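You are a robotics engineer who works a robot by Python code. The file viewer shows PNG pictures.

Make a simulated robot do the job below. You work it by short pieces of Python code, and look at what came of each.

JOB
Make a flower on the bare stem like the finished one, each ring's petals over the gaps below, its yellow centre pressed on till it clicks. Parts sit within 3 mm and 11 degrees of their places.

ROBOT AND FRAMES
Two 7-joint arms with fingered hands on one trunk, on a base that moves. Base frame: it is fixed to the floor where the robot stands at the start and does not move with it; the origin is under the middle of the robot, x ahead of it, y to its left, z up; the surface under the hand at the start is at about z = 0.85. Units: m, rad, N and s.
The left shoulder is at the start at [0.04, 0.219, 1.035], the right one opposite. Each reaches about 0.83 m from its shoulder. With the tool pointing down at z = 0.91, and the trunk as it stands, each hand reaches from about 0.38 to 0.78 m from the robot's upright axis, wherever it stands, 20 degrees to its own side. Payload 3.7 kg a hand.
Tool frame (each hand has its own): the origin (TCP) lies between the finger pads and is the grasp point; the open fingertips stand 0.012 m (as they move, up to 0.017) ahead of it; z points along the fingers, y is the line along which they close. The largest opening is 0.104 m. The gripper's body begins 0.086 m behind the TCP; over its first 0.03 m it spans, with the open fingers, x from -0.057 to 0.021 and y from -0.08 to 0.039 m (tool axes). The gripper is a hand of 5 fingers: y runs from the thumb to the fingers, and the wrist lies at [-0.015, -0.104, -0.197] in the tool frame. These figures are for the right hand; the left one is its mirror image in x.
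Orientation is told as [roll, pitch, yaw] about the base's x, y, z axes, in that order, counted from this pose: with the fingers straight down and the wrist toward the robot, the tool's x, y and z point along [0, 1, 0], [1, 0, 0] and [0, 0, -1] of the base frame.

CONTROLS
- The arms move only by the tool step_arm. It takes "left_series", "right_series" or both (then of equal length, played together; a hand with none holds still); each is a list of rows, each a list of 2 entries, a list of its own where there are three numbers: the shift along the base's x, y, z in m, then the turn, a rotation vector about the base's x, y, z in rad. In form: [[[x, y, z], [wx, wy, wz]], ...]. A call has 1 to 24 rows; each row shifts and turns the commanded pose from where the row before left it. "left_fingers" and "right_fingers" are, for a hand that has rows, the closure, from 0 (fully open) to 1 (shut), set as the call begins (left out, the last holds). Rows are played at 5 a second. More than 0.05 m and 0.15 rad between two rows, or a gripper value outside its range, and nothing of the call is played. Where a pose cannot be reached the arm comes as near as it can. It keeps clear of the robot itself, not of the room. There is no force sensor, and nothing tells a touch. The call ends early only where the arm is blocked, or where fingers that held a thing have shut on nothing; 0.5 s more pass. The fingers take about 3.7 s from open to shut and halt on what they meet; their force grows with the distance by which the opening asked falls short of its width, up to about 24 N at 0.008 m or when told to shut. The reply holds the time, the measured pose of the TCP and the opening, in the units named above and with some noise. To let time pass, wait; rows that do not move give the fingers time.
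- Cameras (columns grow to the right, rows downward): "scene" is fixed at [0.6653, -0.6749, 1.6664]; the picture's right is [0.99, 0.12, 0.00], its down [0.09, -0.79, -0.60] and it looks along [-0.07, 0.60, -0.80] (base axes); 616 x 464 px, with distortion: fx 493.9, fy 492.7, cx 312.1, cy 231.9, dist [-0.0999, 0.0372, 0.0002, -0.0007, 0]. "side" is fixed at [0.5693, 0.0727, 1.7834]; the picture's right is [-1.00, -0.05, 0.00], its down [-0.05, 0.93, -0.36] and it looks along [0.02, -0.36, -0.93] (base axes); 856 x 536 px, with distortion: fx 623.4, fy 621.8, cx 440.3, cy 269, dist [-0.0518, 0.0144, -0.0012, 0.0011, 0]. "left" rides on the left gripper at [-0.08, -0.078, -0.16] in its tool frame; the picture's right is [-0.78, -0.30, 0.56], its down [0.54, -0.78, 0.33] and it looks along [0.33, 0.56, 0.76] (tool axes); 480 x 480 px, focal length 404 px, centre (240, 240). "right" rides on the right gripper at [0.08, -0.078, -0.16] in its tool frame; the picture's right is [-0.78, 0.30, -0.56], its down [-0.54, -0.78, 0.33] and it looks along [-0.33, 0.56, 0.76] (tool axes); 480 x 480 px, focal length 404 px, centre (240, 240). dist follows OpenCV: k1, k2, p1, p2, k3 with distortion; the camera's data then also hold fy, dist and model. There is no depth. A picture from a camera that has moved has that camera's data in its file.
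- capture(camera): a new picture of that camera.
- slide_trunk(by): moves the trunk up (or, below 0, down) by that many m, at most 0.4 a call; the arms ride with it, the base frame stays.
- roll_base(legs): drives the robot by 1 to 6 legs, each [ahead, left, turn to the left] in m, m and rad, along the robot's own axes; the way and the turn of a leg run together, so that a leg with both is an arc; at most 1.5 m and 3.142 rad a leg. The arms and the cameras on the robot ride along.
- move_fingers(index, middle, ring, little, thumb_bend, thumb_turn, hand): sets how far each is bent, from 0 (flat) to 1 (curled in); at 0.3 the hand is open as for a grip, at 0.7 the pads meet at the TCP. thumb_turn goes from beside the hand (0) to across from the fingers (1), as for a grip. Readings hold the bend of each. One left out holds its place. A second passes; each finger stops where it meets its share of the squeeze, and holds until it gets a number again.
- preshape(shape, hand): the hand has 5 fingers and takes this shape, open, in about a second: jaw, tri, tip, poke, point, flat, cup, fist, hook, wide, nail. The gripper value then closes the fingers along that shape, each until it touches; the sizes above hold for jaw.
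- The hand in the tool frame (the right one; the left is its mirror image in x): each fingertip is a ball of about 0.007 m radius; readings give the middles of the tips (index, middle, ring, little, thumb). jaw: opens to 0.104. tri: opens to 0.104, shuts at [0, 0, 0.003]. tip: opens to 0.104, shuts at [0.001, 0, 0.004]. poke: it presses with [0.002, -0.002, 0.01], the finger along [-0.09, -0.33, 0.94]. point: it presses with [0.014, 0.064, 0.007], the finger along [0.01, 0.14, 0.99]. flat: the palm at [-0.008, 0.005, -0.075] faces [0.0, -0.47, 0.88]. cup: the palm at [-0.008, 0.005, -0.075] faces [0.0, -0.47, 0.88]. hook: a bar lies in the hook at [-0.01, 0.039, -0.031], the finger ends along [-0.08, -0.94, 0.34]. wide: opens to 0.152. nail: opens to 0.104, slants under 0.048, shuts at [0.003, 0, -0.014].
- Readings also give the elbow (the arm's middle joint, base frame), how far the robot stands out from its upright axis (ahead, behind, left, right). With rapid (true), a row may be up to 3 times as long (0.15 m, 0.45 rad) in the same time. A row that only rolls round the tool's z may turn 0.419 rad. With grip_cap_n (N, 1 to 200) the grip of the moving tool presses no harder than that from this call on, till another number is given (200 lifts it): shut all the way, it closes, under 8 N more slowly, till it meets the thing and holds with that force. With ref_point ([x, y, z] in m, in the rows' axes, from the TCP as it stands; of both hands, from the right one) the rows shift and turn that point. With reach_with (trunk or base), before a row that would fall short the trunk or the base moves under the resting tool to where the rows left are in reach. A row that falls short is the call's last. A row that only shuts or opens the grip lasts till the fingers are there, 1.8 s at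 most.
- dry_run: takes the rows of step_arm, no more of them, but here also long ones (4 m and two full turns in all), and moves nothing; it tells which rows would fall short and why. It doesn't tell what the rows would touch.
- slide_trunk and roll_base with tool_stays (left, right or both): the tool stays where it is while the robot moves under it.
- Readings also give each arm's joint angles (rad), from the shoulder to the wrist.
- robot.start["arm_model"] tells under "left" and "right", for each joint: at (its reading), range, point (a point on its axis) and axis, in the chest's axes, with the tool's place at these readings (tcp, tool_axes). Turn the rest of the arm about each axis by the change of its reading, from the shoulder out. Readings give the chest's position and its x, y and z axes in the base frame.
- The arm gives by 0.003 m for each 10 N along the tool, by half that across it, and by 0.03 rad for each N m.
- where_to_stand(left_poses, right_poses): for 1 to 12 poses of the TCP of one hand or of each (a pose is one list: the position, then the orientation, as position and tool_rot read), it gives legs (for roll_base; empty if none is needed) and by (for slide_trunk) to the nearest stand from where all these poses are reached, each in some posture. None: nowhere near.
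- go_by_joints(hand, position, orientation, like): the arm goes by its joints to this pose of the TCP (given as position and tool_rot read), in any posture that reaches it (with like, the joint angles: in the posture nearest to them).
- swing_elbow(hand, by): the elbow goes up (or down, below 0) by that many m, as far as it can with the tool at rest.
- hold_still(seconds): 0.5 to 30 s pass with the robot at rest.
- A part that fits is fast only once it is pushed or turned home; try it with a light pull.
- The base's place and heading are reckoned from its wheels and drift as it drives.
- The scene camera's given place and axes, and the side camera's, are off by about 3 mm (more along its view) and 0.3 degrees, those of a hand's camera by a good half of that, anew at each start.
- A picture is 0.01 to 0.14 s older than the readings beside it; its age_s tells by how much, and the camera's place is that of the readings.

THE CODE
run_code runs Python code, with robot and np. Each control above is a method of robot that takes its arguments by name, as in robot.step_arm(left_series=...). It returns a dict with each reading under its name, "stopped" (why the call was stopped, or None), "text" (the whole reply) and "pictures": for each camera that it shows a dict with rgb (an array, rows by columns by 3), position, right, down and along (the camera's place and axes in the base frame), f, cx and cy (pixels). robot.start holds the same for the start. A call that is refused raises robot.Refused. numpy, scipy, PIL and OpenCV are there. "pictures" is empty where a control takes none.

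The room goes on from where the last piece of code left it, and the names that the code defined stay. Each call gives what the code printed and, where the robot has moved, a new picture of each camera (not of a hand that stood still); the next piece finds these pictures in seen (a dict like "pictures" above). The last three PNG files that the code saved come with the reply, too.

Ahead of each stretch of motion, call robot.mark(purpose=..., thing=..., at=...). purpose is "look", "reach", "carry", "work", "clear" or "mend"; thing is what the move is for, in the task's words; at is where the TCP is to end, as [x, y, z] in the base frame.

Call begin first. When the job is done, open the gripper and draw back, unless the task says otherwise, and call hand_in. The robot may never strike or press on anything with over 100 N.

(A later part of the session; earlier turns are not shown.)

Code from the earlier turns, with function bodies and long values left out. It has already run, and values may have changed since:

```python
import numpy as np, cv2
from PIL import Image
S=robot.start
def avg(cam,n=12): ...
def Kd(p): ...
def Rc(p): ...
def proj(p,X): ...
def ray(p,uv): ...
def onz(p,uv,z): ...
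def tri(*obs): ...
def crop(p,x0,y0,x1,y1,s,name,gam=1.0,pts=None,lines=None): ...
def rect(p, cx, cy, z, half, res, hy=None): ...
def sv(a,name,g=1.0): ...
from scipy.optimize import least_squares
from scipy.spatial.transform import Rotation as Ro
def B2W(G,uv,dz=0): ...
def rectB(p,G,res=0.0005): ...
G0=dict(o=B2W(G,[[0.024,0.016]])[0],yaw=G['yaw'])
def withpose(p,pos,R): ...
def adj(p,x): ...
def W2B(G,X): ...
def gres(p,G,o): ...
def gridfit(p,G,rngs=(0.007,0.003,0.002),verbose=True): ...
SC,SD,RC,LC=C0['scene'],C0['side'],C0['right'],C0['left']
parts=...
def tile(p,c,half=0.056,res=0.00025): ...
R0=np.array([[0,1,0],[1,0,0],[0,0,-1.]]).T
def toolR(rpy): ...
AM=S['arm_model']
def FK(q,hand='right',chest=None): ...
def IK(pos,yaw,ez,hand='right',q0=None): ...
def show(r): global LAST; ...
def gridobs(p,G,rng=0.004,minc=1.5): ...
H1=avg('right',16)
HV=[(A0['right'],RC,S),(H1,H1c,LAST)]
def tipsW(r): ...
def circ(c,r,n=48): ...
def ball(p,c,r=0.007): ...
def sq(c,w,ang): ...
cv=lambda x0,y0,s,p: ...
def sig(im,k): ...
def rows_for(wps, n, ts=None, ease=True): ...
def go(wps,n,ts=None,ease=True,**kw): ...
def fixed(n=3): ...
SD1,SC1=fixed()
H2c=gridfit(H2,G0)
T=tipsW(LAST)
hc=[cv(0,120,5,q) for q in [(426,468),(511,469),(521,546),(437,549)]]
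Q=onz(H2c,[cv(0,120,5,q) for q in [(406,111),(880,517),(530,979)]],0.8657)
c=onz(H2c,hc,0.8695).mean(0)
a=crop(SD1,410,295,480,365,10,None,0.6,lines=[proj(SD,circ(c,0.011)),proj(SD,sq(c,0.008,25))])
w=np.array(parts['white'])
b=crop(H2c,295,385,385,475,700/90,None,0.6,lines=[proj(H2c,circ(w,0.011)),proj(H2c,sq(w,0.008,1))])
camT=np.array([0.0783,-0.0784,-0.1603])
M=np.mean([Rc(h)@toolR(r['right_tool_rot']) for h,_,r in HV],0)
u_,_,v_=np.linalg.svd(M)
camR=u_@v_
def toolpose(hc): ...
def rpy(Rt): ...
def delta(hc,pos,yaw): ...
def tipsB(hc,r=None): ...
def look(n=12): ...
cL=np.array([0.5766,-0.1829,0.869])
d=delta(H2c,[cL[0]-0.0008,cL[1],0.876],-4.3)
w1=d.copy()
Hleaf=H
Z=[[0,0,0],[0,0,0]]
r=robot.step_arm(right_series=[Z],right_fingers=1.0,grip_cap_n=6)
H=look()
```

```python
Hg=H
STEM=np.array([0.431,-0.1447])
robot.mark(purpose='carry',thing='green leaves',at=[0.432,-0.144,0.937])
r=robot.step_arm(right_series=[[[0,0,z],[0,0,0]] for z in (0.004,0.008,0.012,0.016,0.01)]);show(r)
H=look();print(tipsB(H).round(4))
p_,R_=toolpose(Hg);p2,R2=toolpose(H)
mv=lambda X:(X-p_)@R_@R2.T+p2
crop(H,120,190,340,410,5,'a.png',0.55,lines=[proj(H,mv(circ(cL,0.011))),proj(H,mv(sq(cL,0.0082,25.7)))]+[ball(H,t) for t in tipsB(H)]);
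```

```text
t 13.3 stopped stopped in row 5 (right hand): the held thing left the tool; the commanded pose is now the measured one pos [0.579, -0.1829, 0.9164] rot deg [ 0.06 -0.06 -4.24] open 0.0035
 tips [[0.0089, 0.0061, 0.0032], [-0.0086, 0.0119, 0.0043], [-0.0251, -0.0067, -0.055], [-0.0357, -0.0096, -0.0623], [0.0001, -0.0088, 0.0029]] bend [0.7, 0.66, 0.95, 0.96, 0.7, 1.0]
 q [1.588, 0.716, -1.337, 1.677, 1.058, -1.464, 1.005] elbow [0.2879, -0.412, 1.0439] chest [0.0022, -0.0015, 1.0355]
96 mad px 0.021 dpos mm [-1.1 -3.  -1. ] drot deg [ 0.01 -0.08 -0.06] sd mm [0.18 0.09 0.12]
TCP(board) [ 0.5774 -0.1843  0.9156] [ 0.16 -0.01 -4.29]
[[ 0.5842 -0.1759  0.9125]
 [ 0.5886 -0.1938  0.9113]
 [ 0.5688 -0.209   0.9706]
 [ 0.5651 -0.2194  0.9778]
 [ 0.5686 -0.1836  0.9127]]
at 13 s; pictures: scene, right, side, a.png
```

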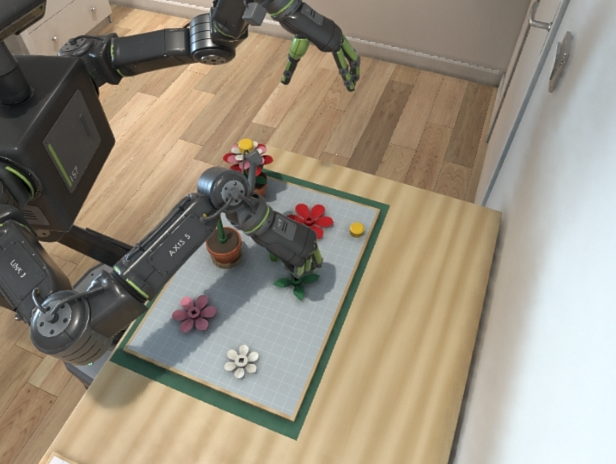

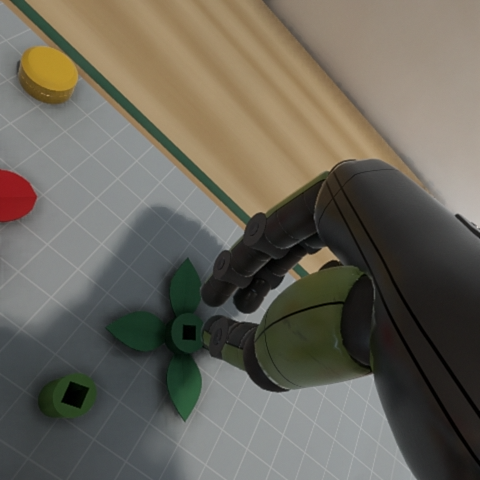

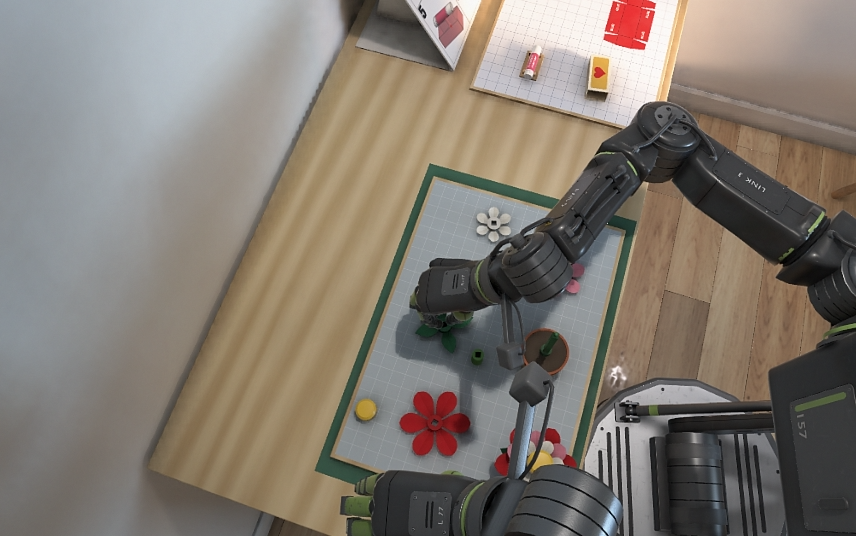

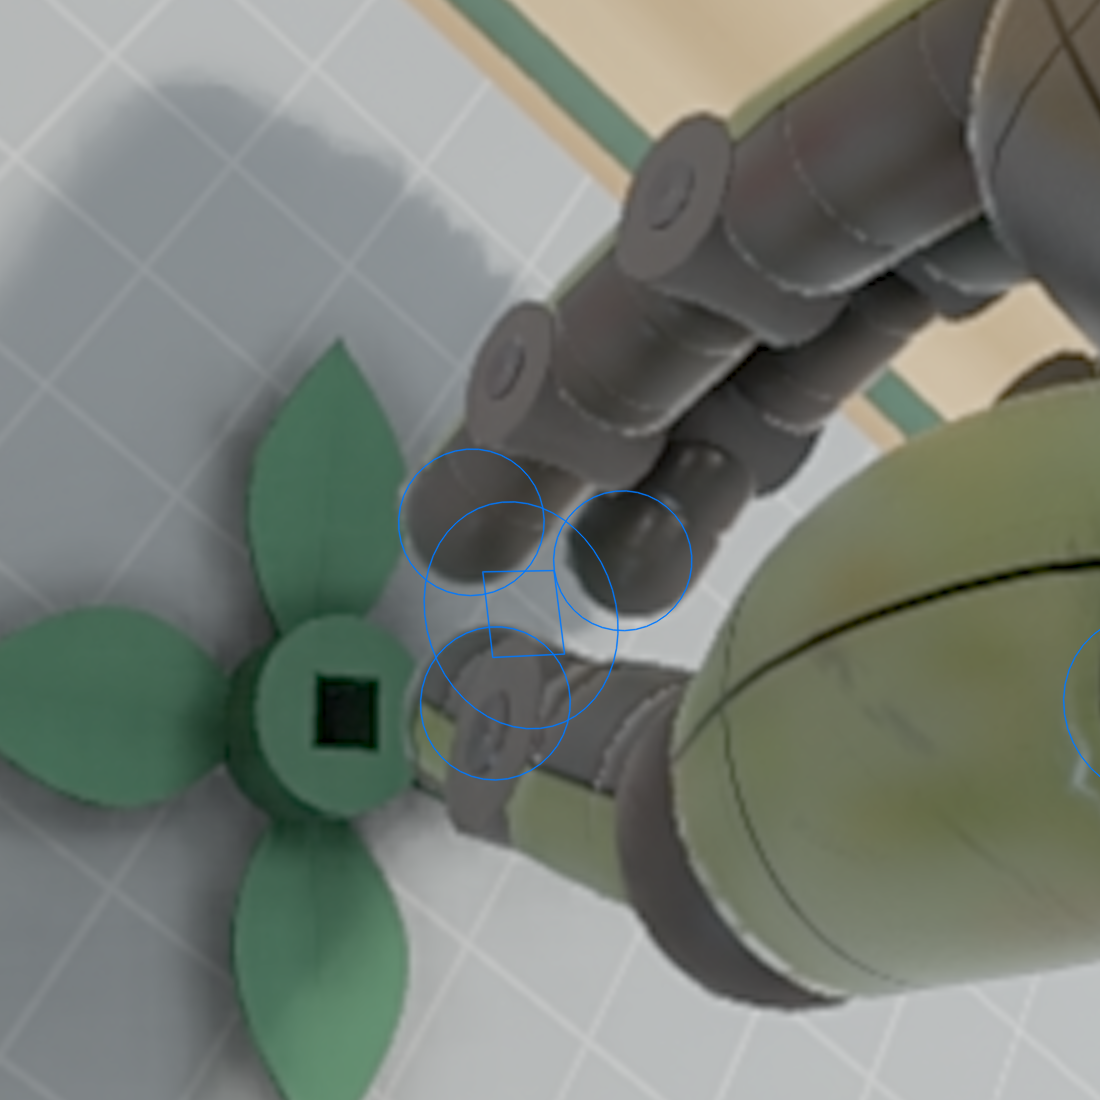

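```python
H3=H
Q=onz(H,[cv(120,190,5,q) for q in [(316,674),(378,679),(378,750),(316,746)]],0.869);print(Q.mean(0).round(4))
crop(H,95,245,255,430,6,'a.png',0.55,lines=[proj(H,circ(cL,0.011)),proj(H,sq(cL,0.0082,25.7)),proj(H,sq([cL[0],cL[1],0.8657],0.046*2**.5,25.7+45))])
crop(Hg,185,250,285,380,8,'b.png',0.45,lines=[proj(Hg,circ(cL,0.011))])
a=crop(Hleaf,25,0,115,70,9,None,0.7);b=crop(H,5,40,95,110,9,None,0.7);Image.fromarray(np.hstack([a,b])).save('c.png')
for h,hc_,r in HV:
    p,Rt=toolpose(hc_);print(((p-r['right_position'])*1000).round(1),((hc_['position']-h['position'])*1000).round(1))
```

```text
[ 0.5771 -0.188   0.869 ]
[ 0.8 -2.   0.2] [ 1.9 -2.9  0.5]
[-1.3  0.  -2. ] [-2.1 -1.5 -1.6]
[-0.3 -1.4 -1.2] [-0.7 -2.6 -1.1]
[-1.6 -0.8 -2.3] [-1.8 -2.1 -0.2]
[-0.3 -1.2 -1.5] [-1.8 -2.5 -0.9]
[-1.6 -1.4 -0.8] [-1.1 -3.  -1. ]
at 13 s; pictures: a.png, b.png, c.png
```

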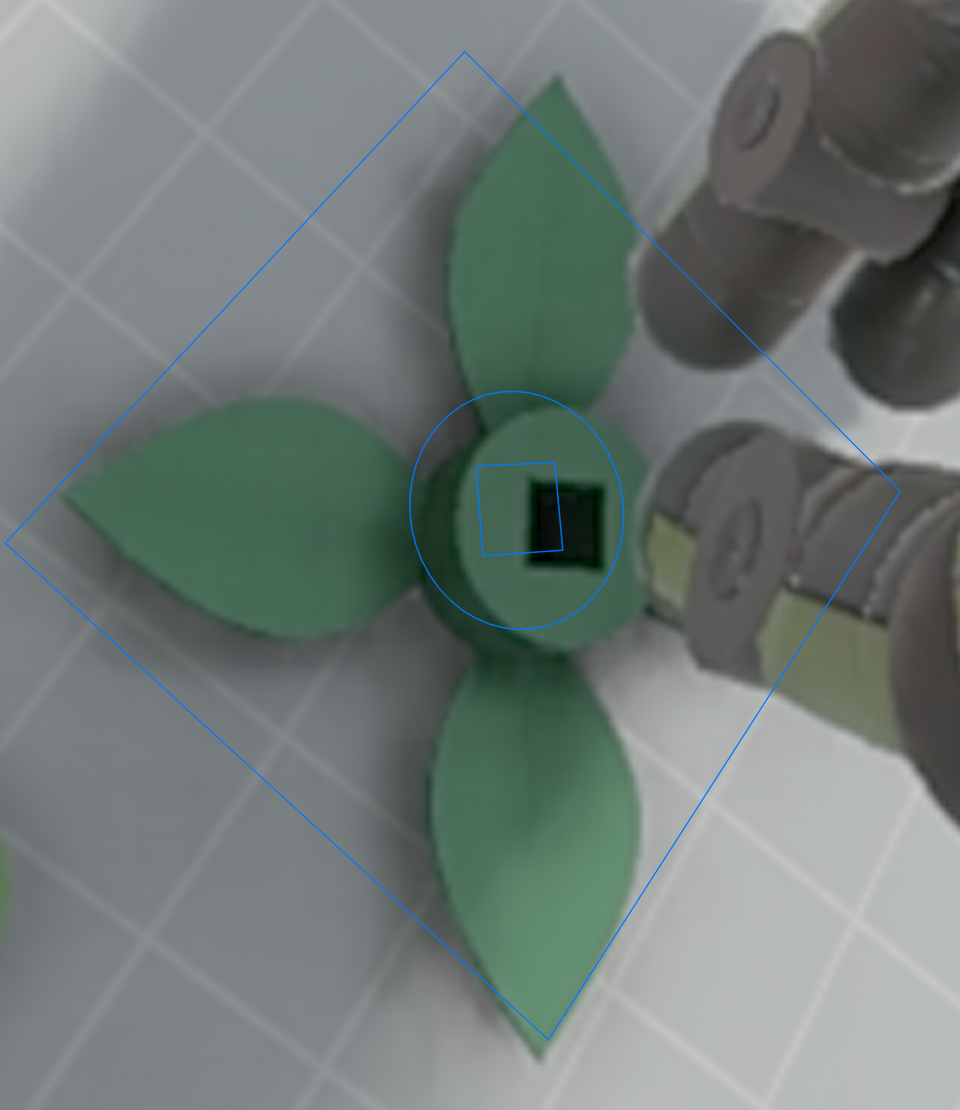

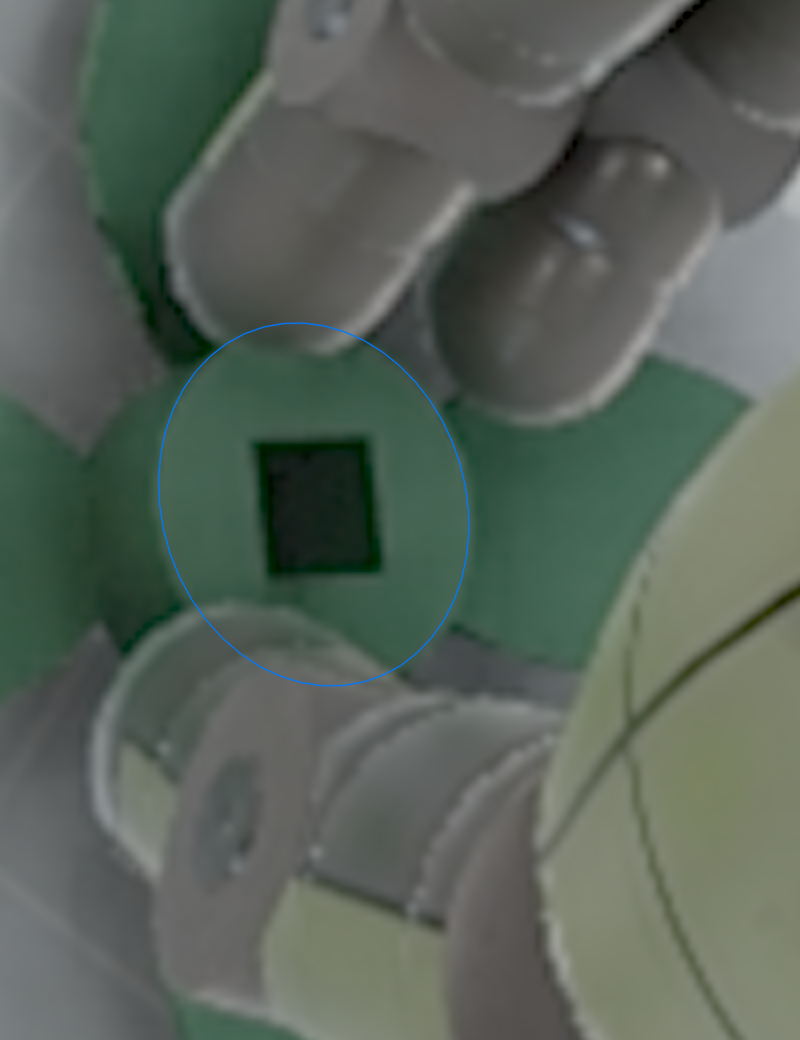

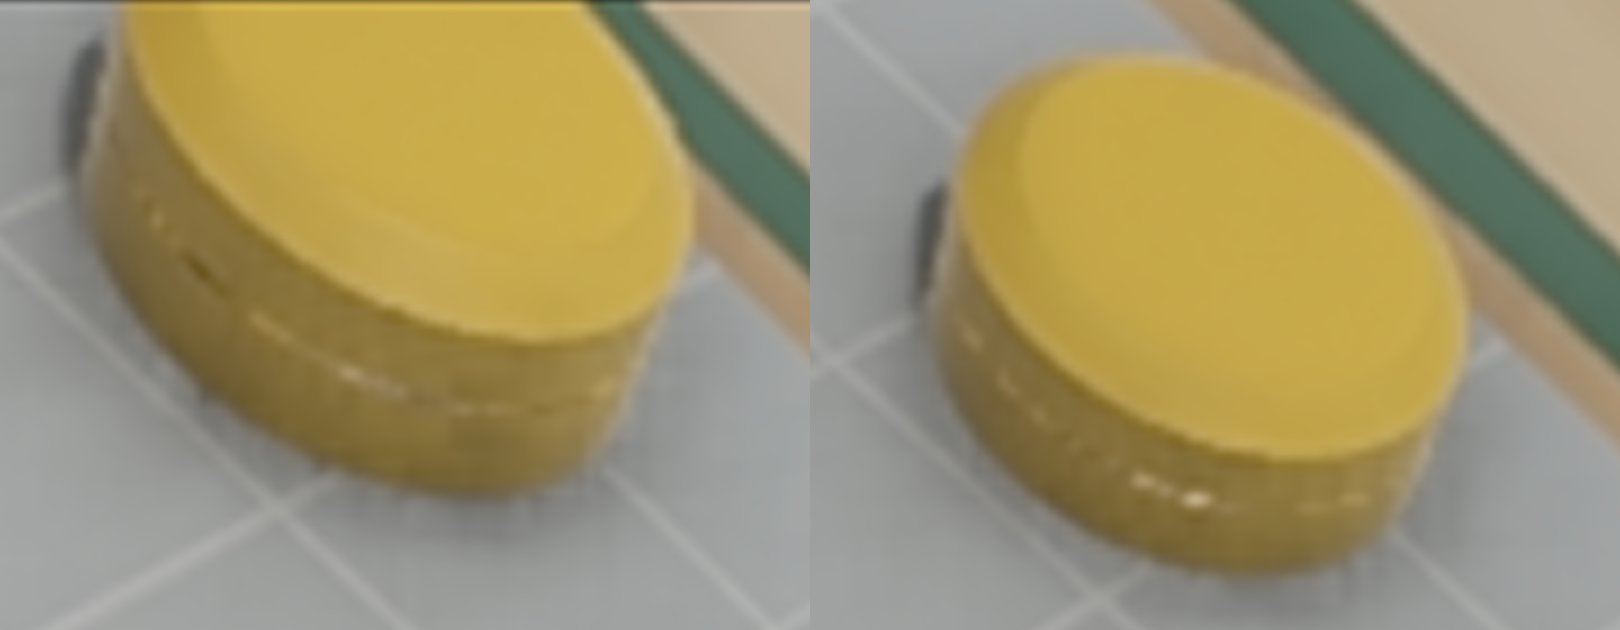

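```python
Q=onz(H3,[cv(95,245,6,q) for q in [(557,73),(62,494),(540,1062)]],0.8657)
angL=np.degrees(np.arctan2(*(Q[0]-Q[2])[[1,0]]));print((Q[0]+Q[2])/2,angL)
cL=np.array([0.5771,-0.188,0.869])
PIN=np.array([0,0.0007,0.004])
def TR(r,p,y): return toolR(np.radians([r,p,y]))
def posepath(p0,R0_,keys,n,ts=None,ease=True,ref=PIN):
    # keys: list of (position of ref point, R); smooth path, exact incremental rows
    W=[np.r_[np.array(k[0])-(p0+R0_@ref),Ro.from_matrix(k[1]@R0_.T).as_rotvec()] for k in keys]
    _,Q=rows_for(W,n,ts,ease)
    Rs=[Ro.from_rotvec(q[3:]).as_matrix()@R0_ for q in Q];ps=[p0+R0_@ref+q[:3]-R@ref for q,R in zip(Q,Rs)]
    rows=[[[float(v) for v in ps[i+1]-ps[i]],[float(v) for v in Ro.from_matrix(Rs[i+1]@Rs[i].T).as_rotvec()]] for i in range(n)]
    print('max row',max(np.linalg.norm(r[0]) for r in rows).round(4),max(np.linalg.norm(r[1]) for r in rows).round(3))
    return rows,ps,Rs
WR=np.array([-0.015,-0.104,-0.197])
def clear(ps,Rs):
    for nm,v in [('wrist',WR),('cam',camT),('thumbbase',np.array([0,-0.05,-0.10]))]:
        X=np.array([p+R@v for p,R in zip(ps,Rs)])
        f=lambda c,top:np.sqrt(((X[:,:2]-c)**2).sum(1)+np.maximum(X[:,2]-top,0)**2).min().round(3)
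        print(' ',nm,'end',X[-1].round(3),'to stem',f(STEM,1.006),'to model',f(np.array([0.4526,0.0161]),1.014))
p,Rt=toolpose(H3);Rg=TR(20,1.5,angL-45)
rows,ps,Rs=posepath(p,Rt,[((cL[0],cL[1],0.900),Rg),((cL[0],cL[1],0.880),Rg)],10,ts=[0.7,1]);clear(ps,Rs)
print(robot.dry_run(right_series=rows)['text'])
def IK2(pos,Rt,ez):
    rg=np.array(AM['right']['range'])
    def f(q):
        p,R,pts=FK(q);return np.r_[(p-pos)*10,Ro.from_matrix(R@Rt.T).as_rotvec()*3,(pts[3][2]-ez)*0.3]
    s=least_squares(f,[1.5,0.7,-1.2,1.4,1.2,-1.3,0.],bounds=(rg[:,0],rg[:,1]))
    return s.x.round(2),np.linalg.norm(s.fun[:6]).round(3),FK(s.x)[2][3].round(3)
print(IK2(ps[-1],Rg,1.03));print(IK2(np.r_[STEM,1.03],TR(20,1.5,25),1.07))
```

```text
[ 0.57704762 -0.18783618  0.8657    ] 18.76193447827082
max row 0.0075 0.121
  wrist end [ 0.451 -0.218  1.066] to stem 0.097 to model 0.231
  cam end [ 0.518 -0.14   1.063] to stem 0.104 to model 0.142
  thumbbase end [ 0.518 -0.199  0.979] to stem 0.103 to model 0.211
every row is in reach
right fingertips at the last pose, as now bent (base frame): [[0.586, -0.182, 0.884], [0.584, -0.2, 0.878], [0.553, -0.224, 0.929], [0.545, -0.234, 0.931], [0.569, -0.183, 0.883]]
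(array([ 1.53,  0.84, -1.42,  1.8 ,  0.99, -1.3 ,  1.58]), np.float64(0.0), array([ 0.266, -0.443,  1.03 ]))
(array([ 1.7 ,  0.98, -1.12,  1.93,  1.75, -1.37,  0.71]), np.float64(0.0), array([ 0.23 , -0.472,  1.07 ]))
at 13 s; pictures: scene, side
```

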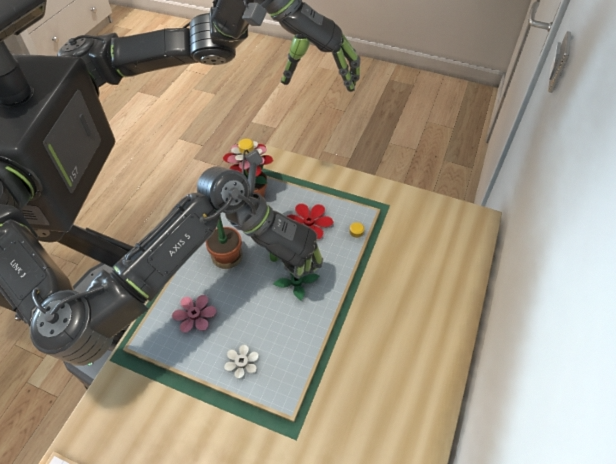

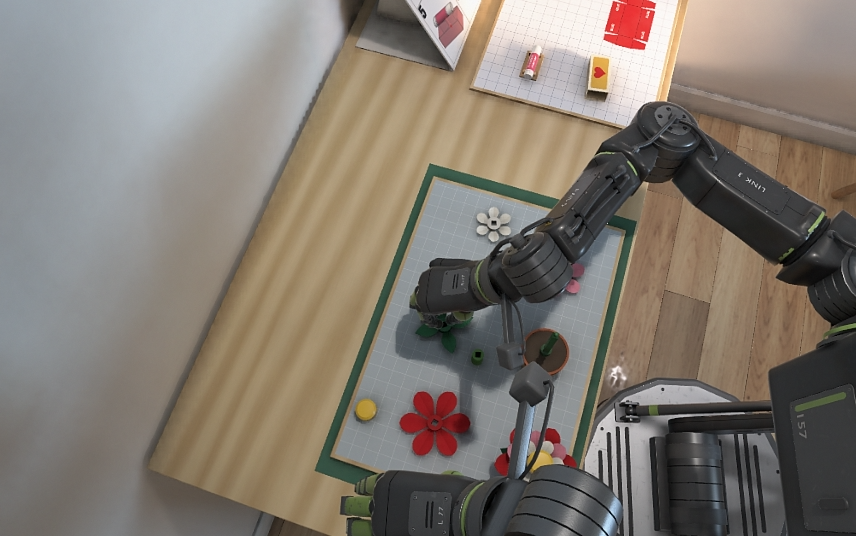

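```python
robot.mark(purpose='mend',thing='green leaves',at=[0.578,-0.188,0.871])
show(robot.preshape(shape='tip',hand='right'))
r=robot.step_arm(right_series=rows,right_fingers=0.68);show(r)
H=look();print(tipsB(H).round(4));SD1,SC1=fixed()
crop(H,120,190,340,410,5,'a.png',0.55,lines=[proj(H,circ(cL,0.011)),proj(H,sq(cL,0.0082,angL))]+[ball(H,t) for t in tipsB(H)]);
crop(SD1,405,285,485,365,10,'b.png',0.6,lines=[proj(SD,circ(cL,0.011))]+[ball(SD,t) for t in tipsB(H)[[0,4]]]);
```

```text
t 14.2 stopped None pos [0.5788, -0.1827, 0.9163] rot deg [ 0.06 -0.06 -4.24] open 0.0949
 tips [[0.0022, 0.0556, 0.0038], [-0.0085, -0.0053, -0.0446], [-0.0251, -0.0067, -0.055], [-0.0357, -0.0096, -0.0623], [0.0001, -0.0567, 0.0015]] bend [0.33, 0.92, 0.95, 0.96, 0.34, 0.98]
 q [1.588, 0.716, -1.337, 1.679, 1.056, -1.466, 1.005] elbow [0.2879, -0.412, 1.0439] chest [0.0023, -0.0017, 1.0355]
t 16.7 stopped None pos [0.5774, -0.1882, 0.8861] rot deg [ 19.94   1.72 -26.41] open 0.0325
 tips [[0.0008, 0.0234, 0.0043], [-0.0092, -0.004, -0.0476], [-0.0251, -0.0067, -0.055], [-0.037, -0.0079, -0.0623], [-0.0005, -0.0254, 0.002]] bend [0.56, 0.93, 0.95, 0.96, 0.58, 1.0]
 q [1.419, 0.819, -1.251, 1.798, 0.942, -1.391, 1.527] elbow [0.2694, -0.4387, 1.0104] chest [0.0022, -0.0019, 1.0355]
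63 mad px 0.03 dpos mm [-2.  -1.9 -2.6] drot deg [-0.14  0.06 -0.  ] sd mm [0.19 0.26 0.13]
TCP(board) [ 0.5773 -0.1887  0.8848] [ 20.     1.8  -26.37]
[[ 0.5991 -0.197   0.8803]
 [ 0.5638 -0.2098  0.9265]
 [ 0.5537 -0.2243  0.9281]
 [ 0.5466 -0.236   0.9309]
 [ 0.5546 -0.1772  0.8836]]
at 17 s; pictures: scene, right, side, a.png, b.png
```

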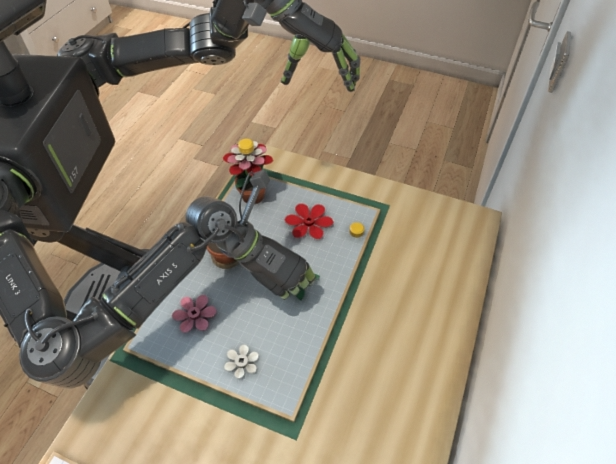

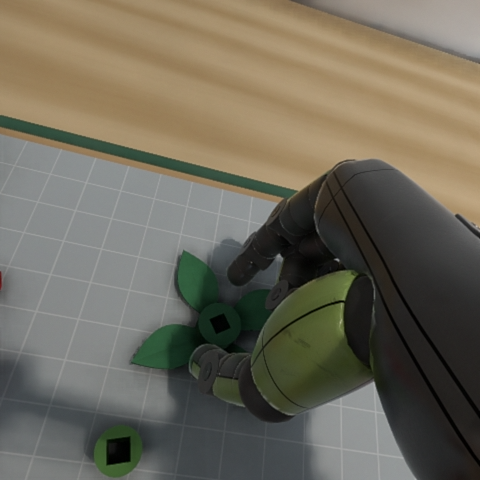

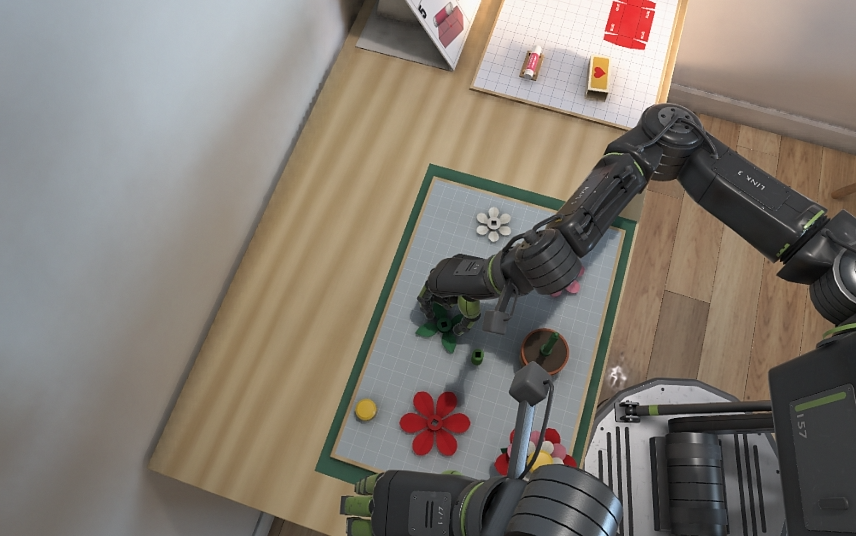

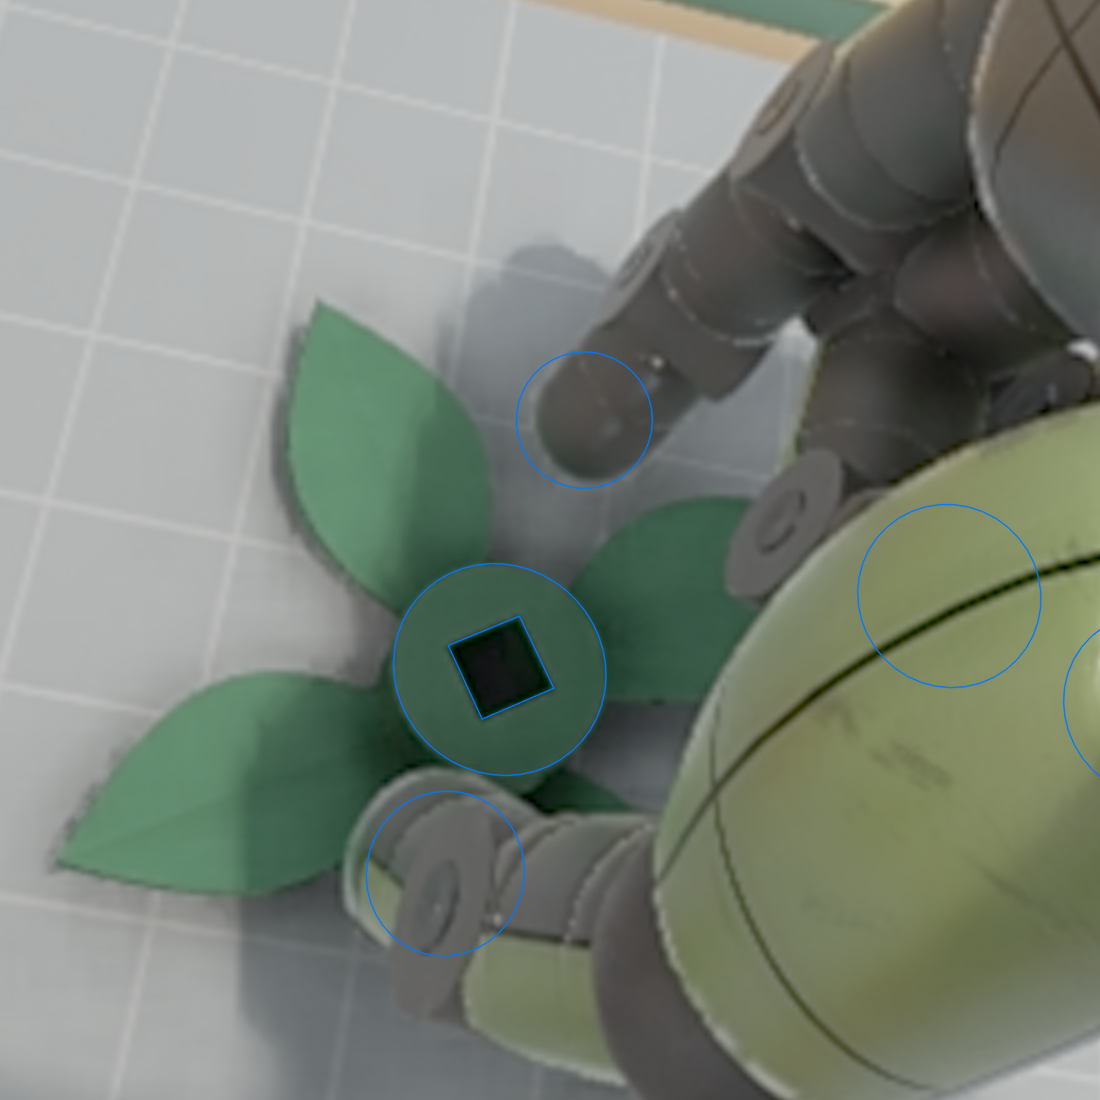

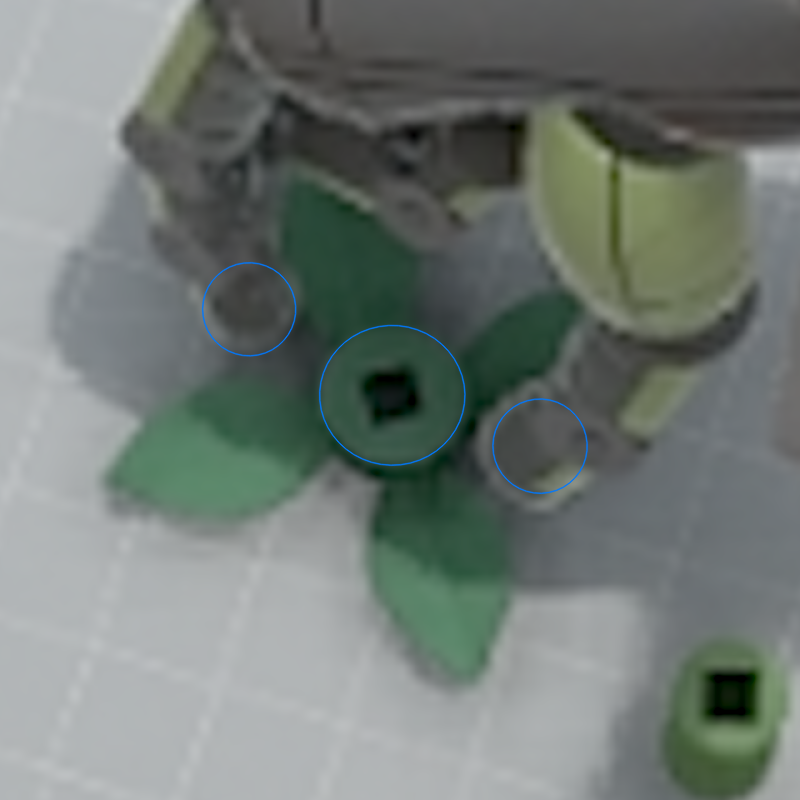

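```python
H4=H;p,Rt=toolpose(H)
for nm,a,b in [('index',(597,419),(246,300)),('thumb',(442,866),(539,449))]:
    X,e=tri((H,cv(120,190,5,a)),(SD,cv(405,285,10,b)));print(nm,X,e,'tool',((X-p)@Rt).round(4))
a=crop(H,180,335,235,390,12,None,0.5);b=crop(H3,190,305,245,360,12,None,0.5);c_=crop(H1,150,425,205,480,12,None,0.5)
Image.fromarray(np.hstack([a,b,c_])).save('a.png')
TL=np.array(S['left_position'])+np.array(S['left_fingertips'])@toolR(S['left_tool_rot']).T
a=crop(SC,270,50,310,95,16,None,0.6,lines=[ball(SC,TL[4])]);b=crop(SC,330,55,370,100,16,None,0.6,lines=[ball(SC,TL[0])])
Image.fromarray(np.hstack([a,b])).save('b.png')
```

```text
index [ 0.5997 -0.1988  0.8791] [0. 0.] tool [-0.0009  0.0247  0.0049]
thumb [ 0.5547 -0.1764  0.8853] [0.0002 0.0002] tool [ 0.0008 -0.0257  0.0006]
at 17 s; pictures: a.png, b.png
```

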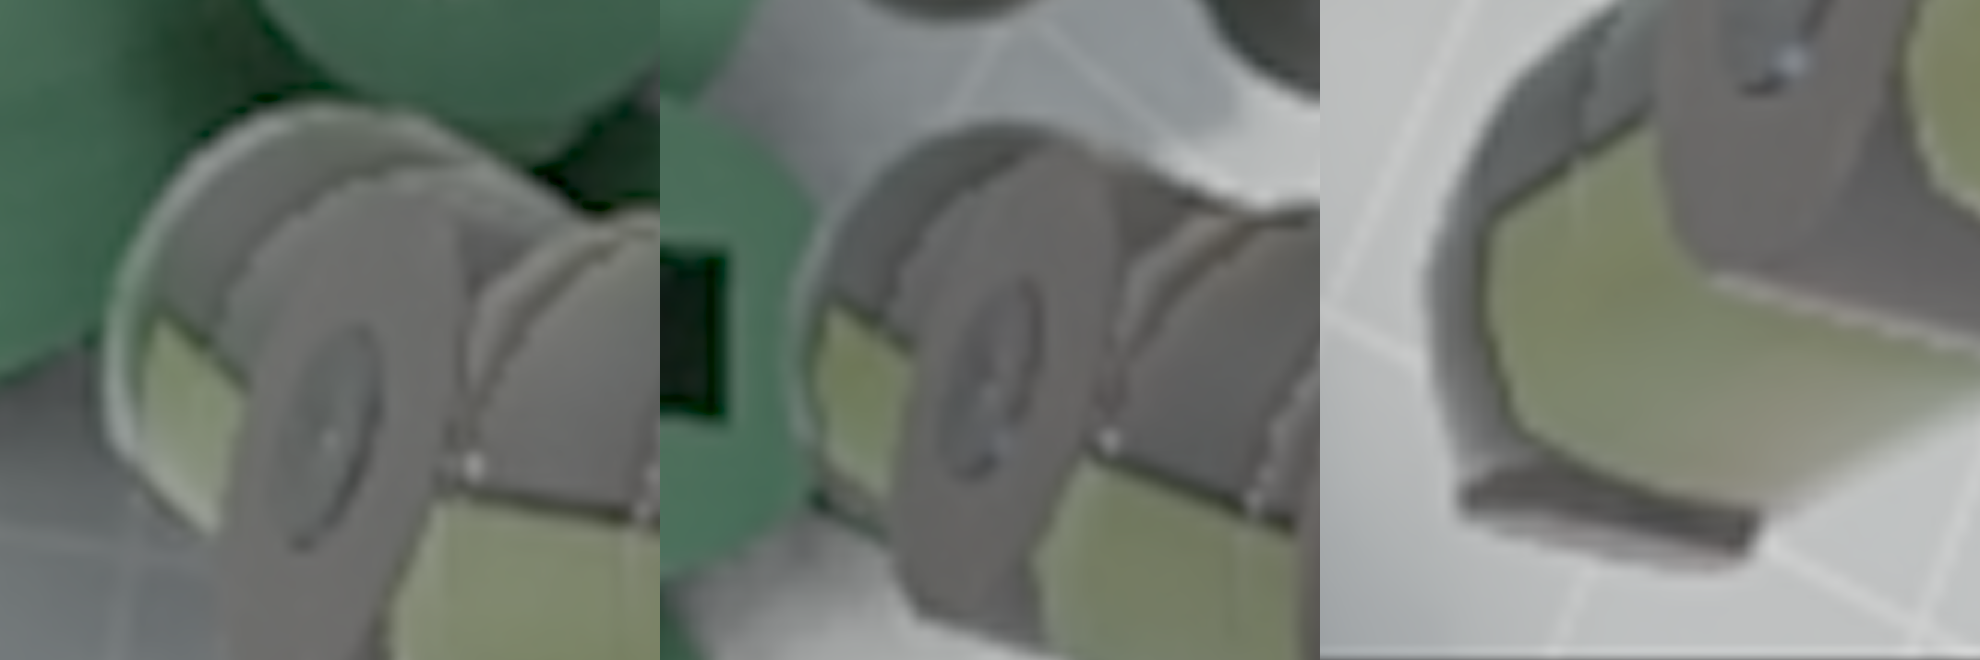

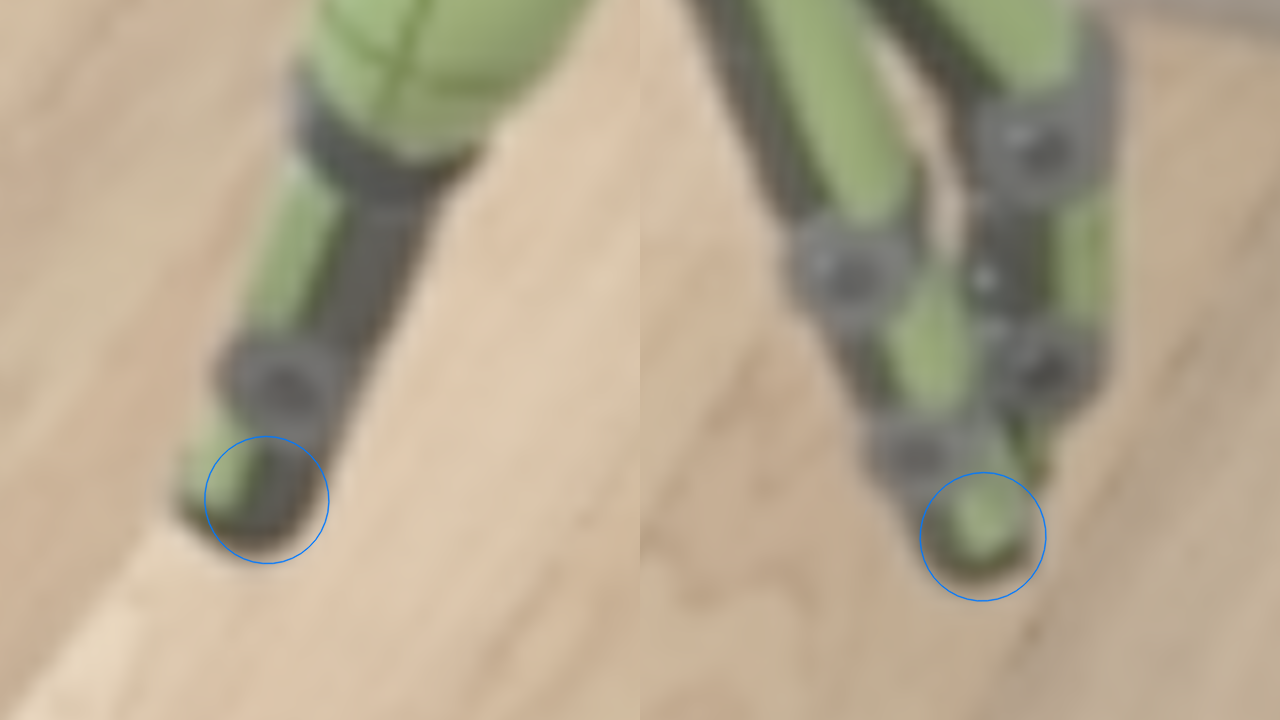

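```python
PIN=np.array([0,0.0007,0.0028]);cL=np.array([0.5771,-0.1879,0.869])
def mv(H,keys,n,ts=None,ease=True,ref=None,dry=False,**kw):
    p,Rt=toolpose(H) if isinstance(H,dict) else H
    rows,ps,Rs=posepath(p,Rt,keys,n,ts,ease,PIN if ref is None else ref)
    if dry: clear(ps,Rs);print(robot.dry_run(right_series=rows)['text']);return ps,Rs
    r=robot.step_arm(right_series=rows,**kw);show(r);return ps[-1],Rs[-1]
mv(H,[((cL[0],cL[1],0.866),TR(20,-3,angL-45))],4)
H=look();p,Rt=toolpose(H);print('pinch',(p+Rt@PIN).round(4));SD1,SC1=fixed()
IDX=np.array([-0.0009,0.0247,0.0049]);THB=np.array([0.0008,-0.0257,0.0006])
crop(H,120,190,340,410,5,'a.png',0.55,lines=[proj(H,circ(cL,0.011)),proj(H,sq(cL,0.0082,angL)),ball(H,p+Rt@IDX,0.0062),ball(H,p+Rt@THB,0.0085)]);
crop(SD1,405,285,485,365,10,'b.png',0.6,lines=[proj(SD,circ(cL,0.011)),ball(SD,p+Rt@IDX,0.0062),ball(SD,p+Rt@THB,0.0085)]);
```

```text
max row 0.0055 0.028
t 17.8 stopped None pos [0.5752, -0.1873, 0.8724] rot deg [ 20.11  -3.15 -26.18] open 0.0331
 tips [[0.0008, 0.0234, 0.0043], [-0.0092, -0.004, -0.0476], [-0.0251, -0.0067, -0.055], [-0.037, -0.0079, -0.0623], [-0.0005, -0.0254, 0.002]] bend [0.56, 0.93, 0.95, 0.96, 0.57, 1.0]
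 q [1.405, 0.84, -1.312, 1.866, 0.826, -1.347, 1.597] elbow [0.2638, -0.4435, 1.0025] chest [0.0025, -0.0009, 1.0338]
55 mad px 0.027 dpos mm [-1.9 -1.5 -1.5] drot deg [ 0.04 -0.02 -0.05] sd mm [0.13 0.21 0.13]
TCP(board) [ 0.5752 -0.1875  0.8708] [ 20.03  -3.04 -26.24]
pinch [ 0.5764 -0.1871  0.8682]
at 18 s; pictures: scene, right, side, a.png, b.png
```

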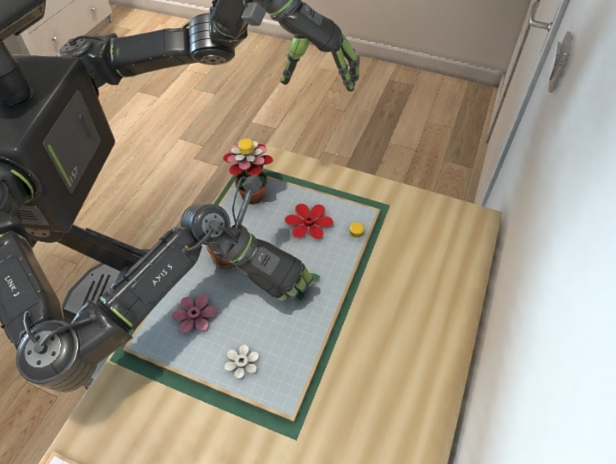

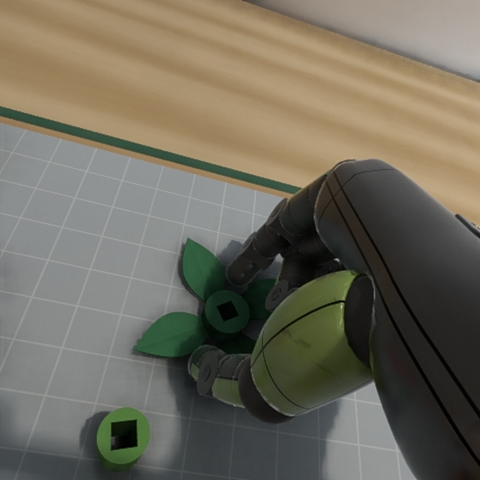

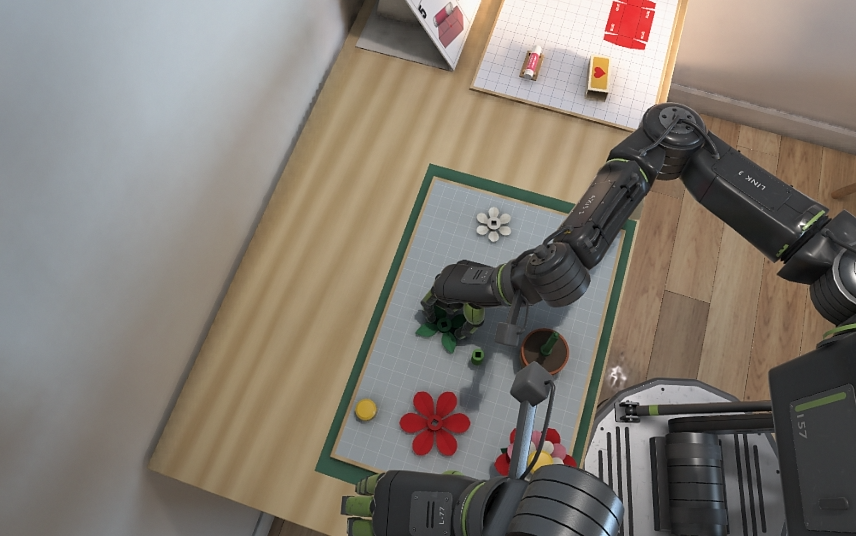

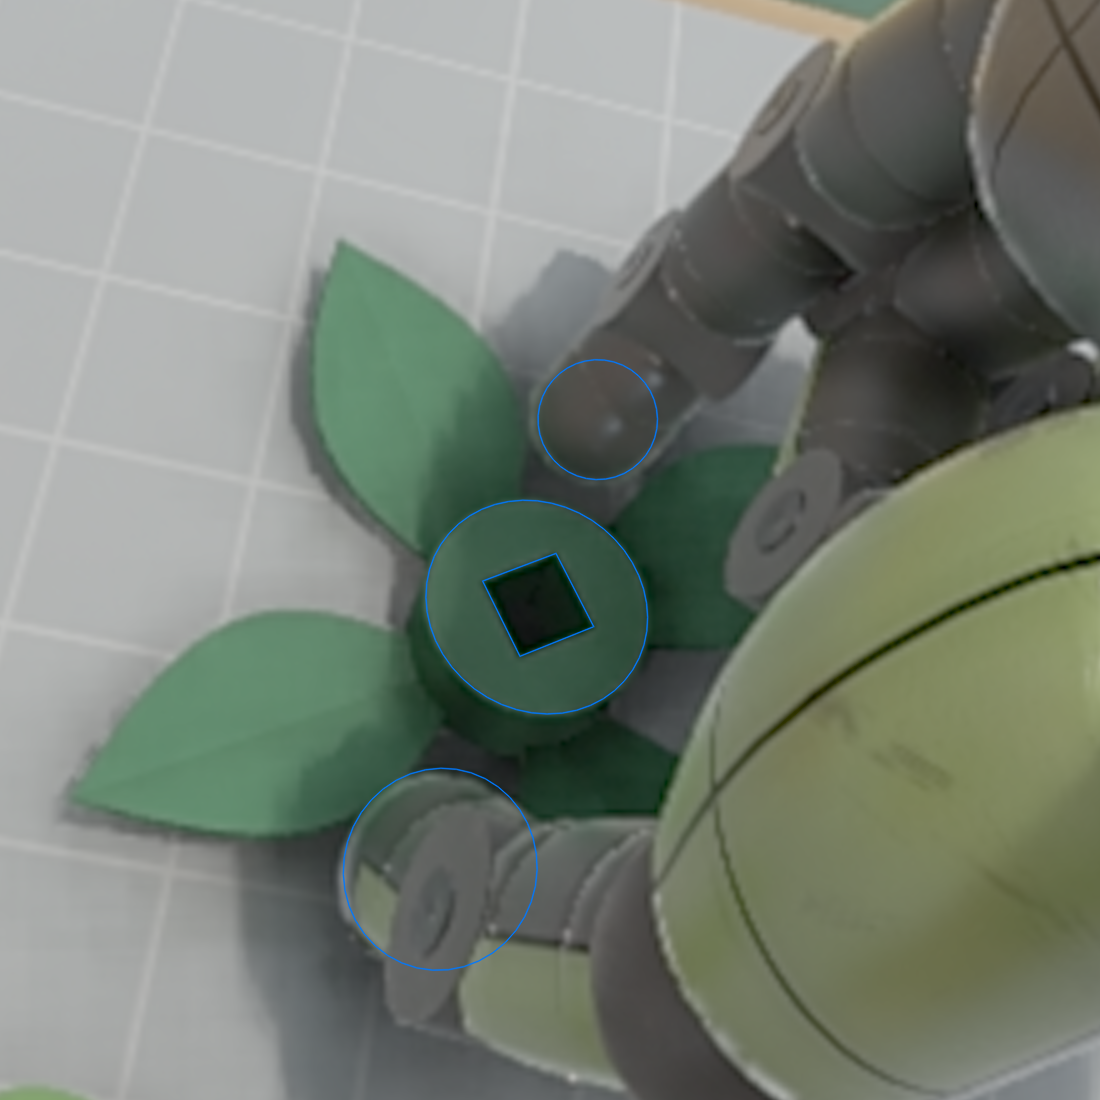

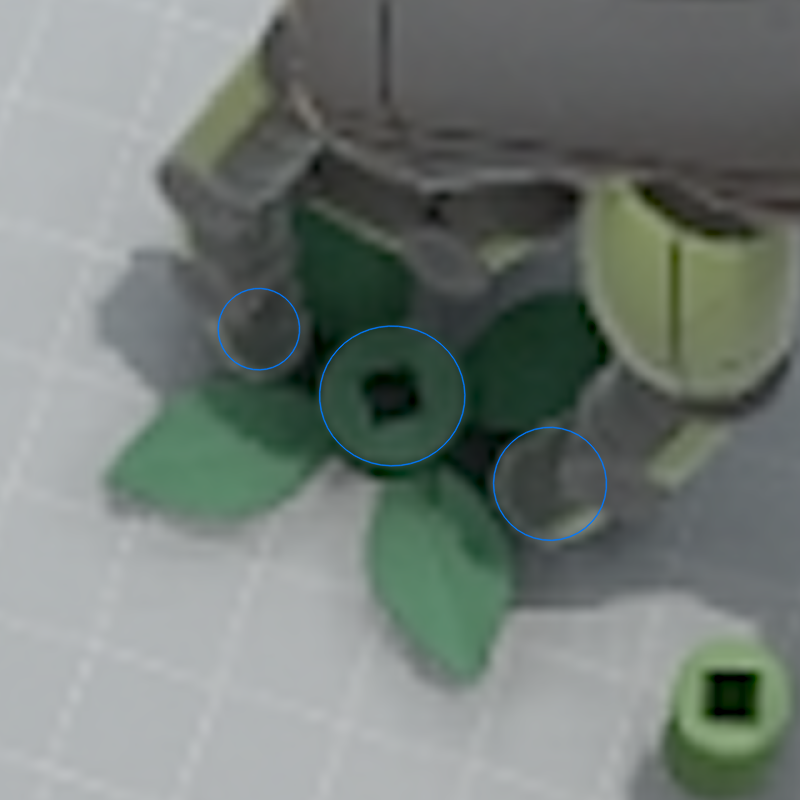

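```python
H5=H
r=robot.step_arm(right_series=[Z],right_fingers=1.0,grip_cap_n=6);show(r)
H=look();p,Rt=toolpose(H);print('pinch',(p+Rt@PIN).round(4));print(tipsB(H)[[0,4]].round(4),np.linalg.norm(tipsB(H)[[0,4],:2]-cL[:2],axis=1));SD1,SC1=fixed()
crop(H,120,190,340,410,5,'a.png',0.55,lines=[proj(H,circ(cL,0.011)),proj(H,sq(cL,0.0082,angL))]+[ball(H,t) for t in tipsB(H)[[0,4]]]);
crop(SD1,405,285,485,365,10,'b.png',0.6,lines=[proj(SD,circ(cL,0.011))]);
crop(H,185,255,285,385,8,'c.png',0.45);
```

```text
t 19.3 stopped None pos [0.5753, -0.1855, 0.8719] rot deg [ 20.05  -3.04 -26.3 ] open 0.016
 tips [[0.0002, 0.0111, 0.0041], [-0.0092, -0.0027, -0.0502], [-0.0249, -0.0069, -0.059], [-0.0361, -0.0078, -0.065], [-0.0001, -0.0196, 0.0031]] bend [0.66, 0.96, 0.98, 0.99, 0.61, 1.0]
 q [1.405, 0.838, -1.312, 1.864, 0.829, -1.347, 1.597] elbow [0.2638, -0.4435, 1.0025] chest [0.0027, -0.0008, 1.0338]
57 mad px 0.034 dpos mm [-1.6 -1.6 -1.3] drot deg [-0.09  0.12 -0.07] sd mm [0.13 0.21 0.12]
TCP(board) [ 0.5753 -0.1865  0.8705] [ 20.02  -2.87 -26.19]
pinch [ 0.5764 -0.186   0.8679]
[[ 0.5861 -0.19    0.8673]
 [ 0.5582 -0.1771  0.8666]] [0.0092296 0.0217465]
at 19 s; pictures: scene, right, side, a.png, b.png, c.png
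```

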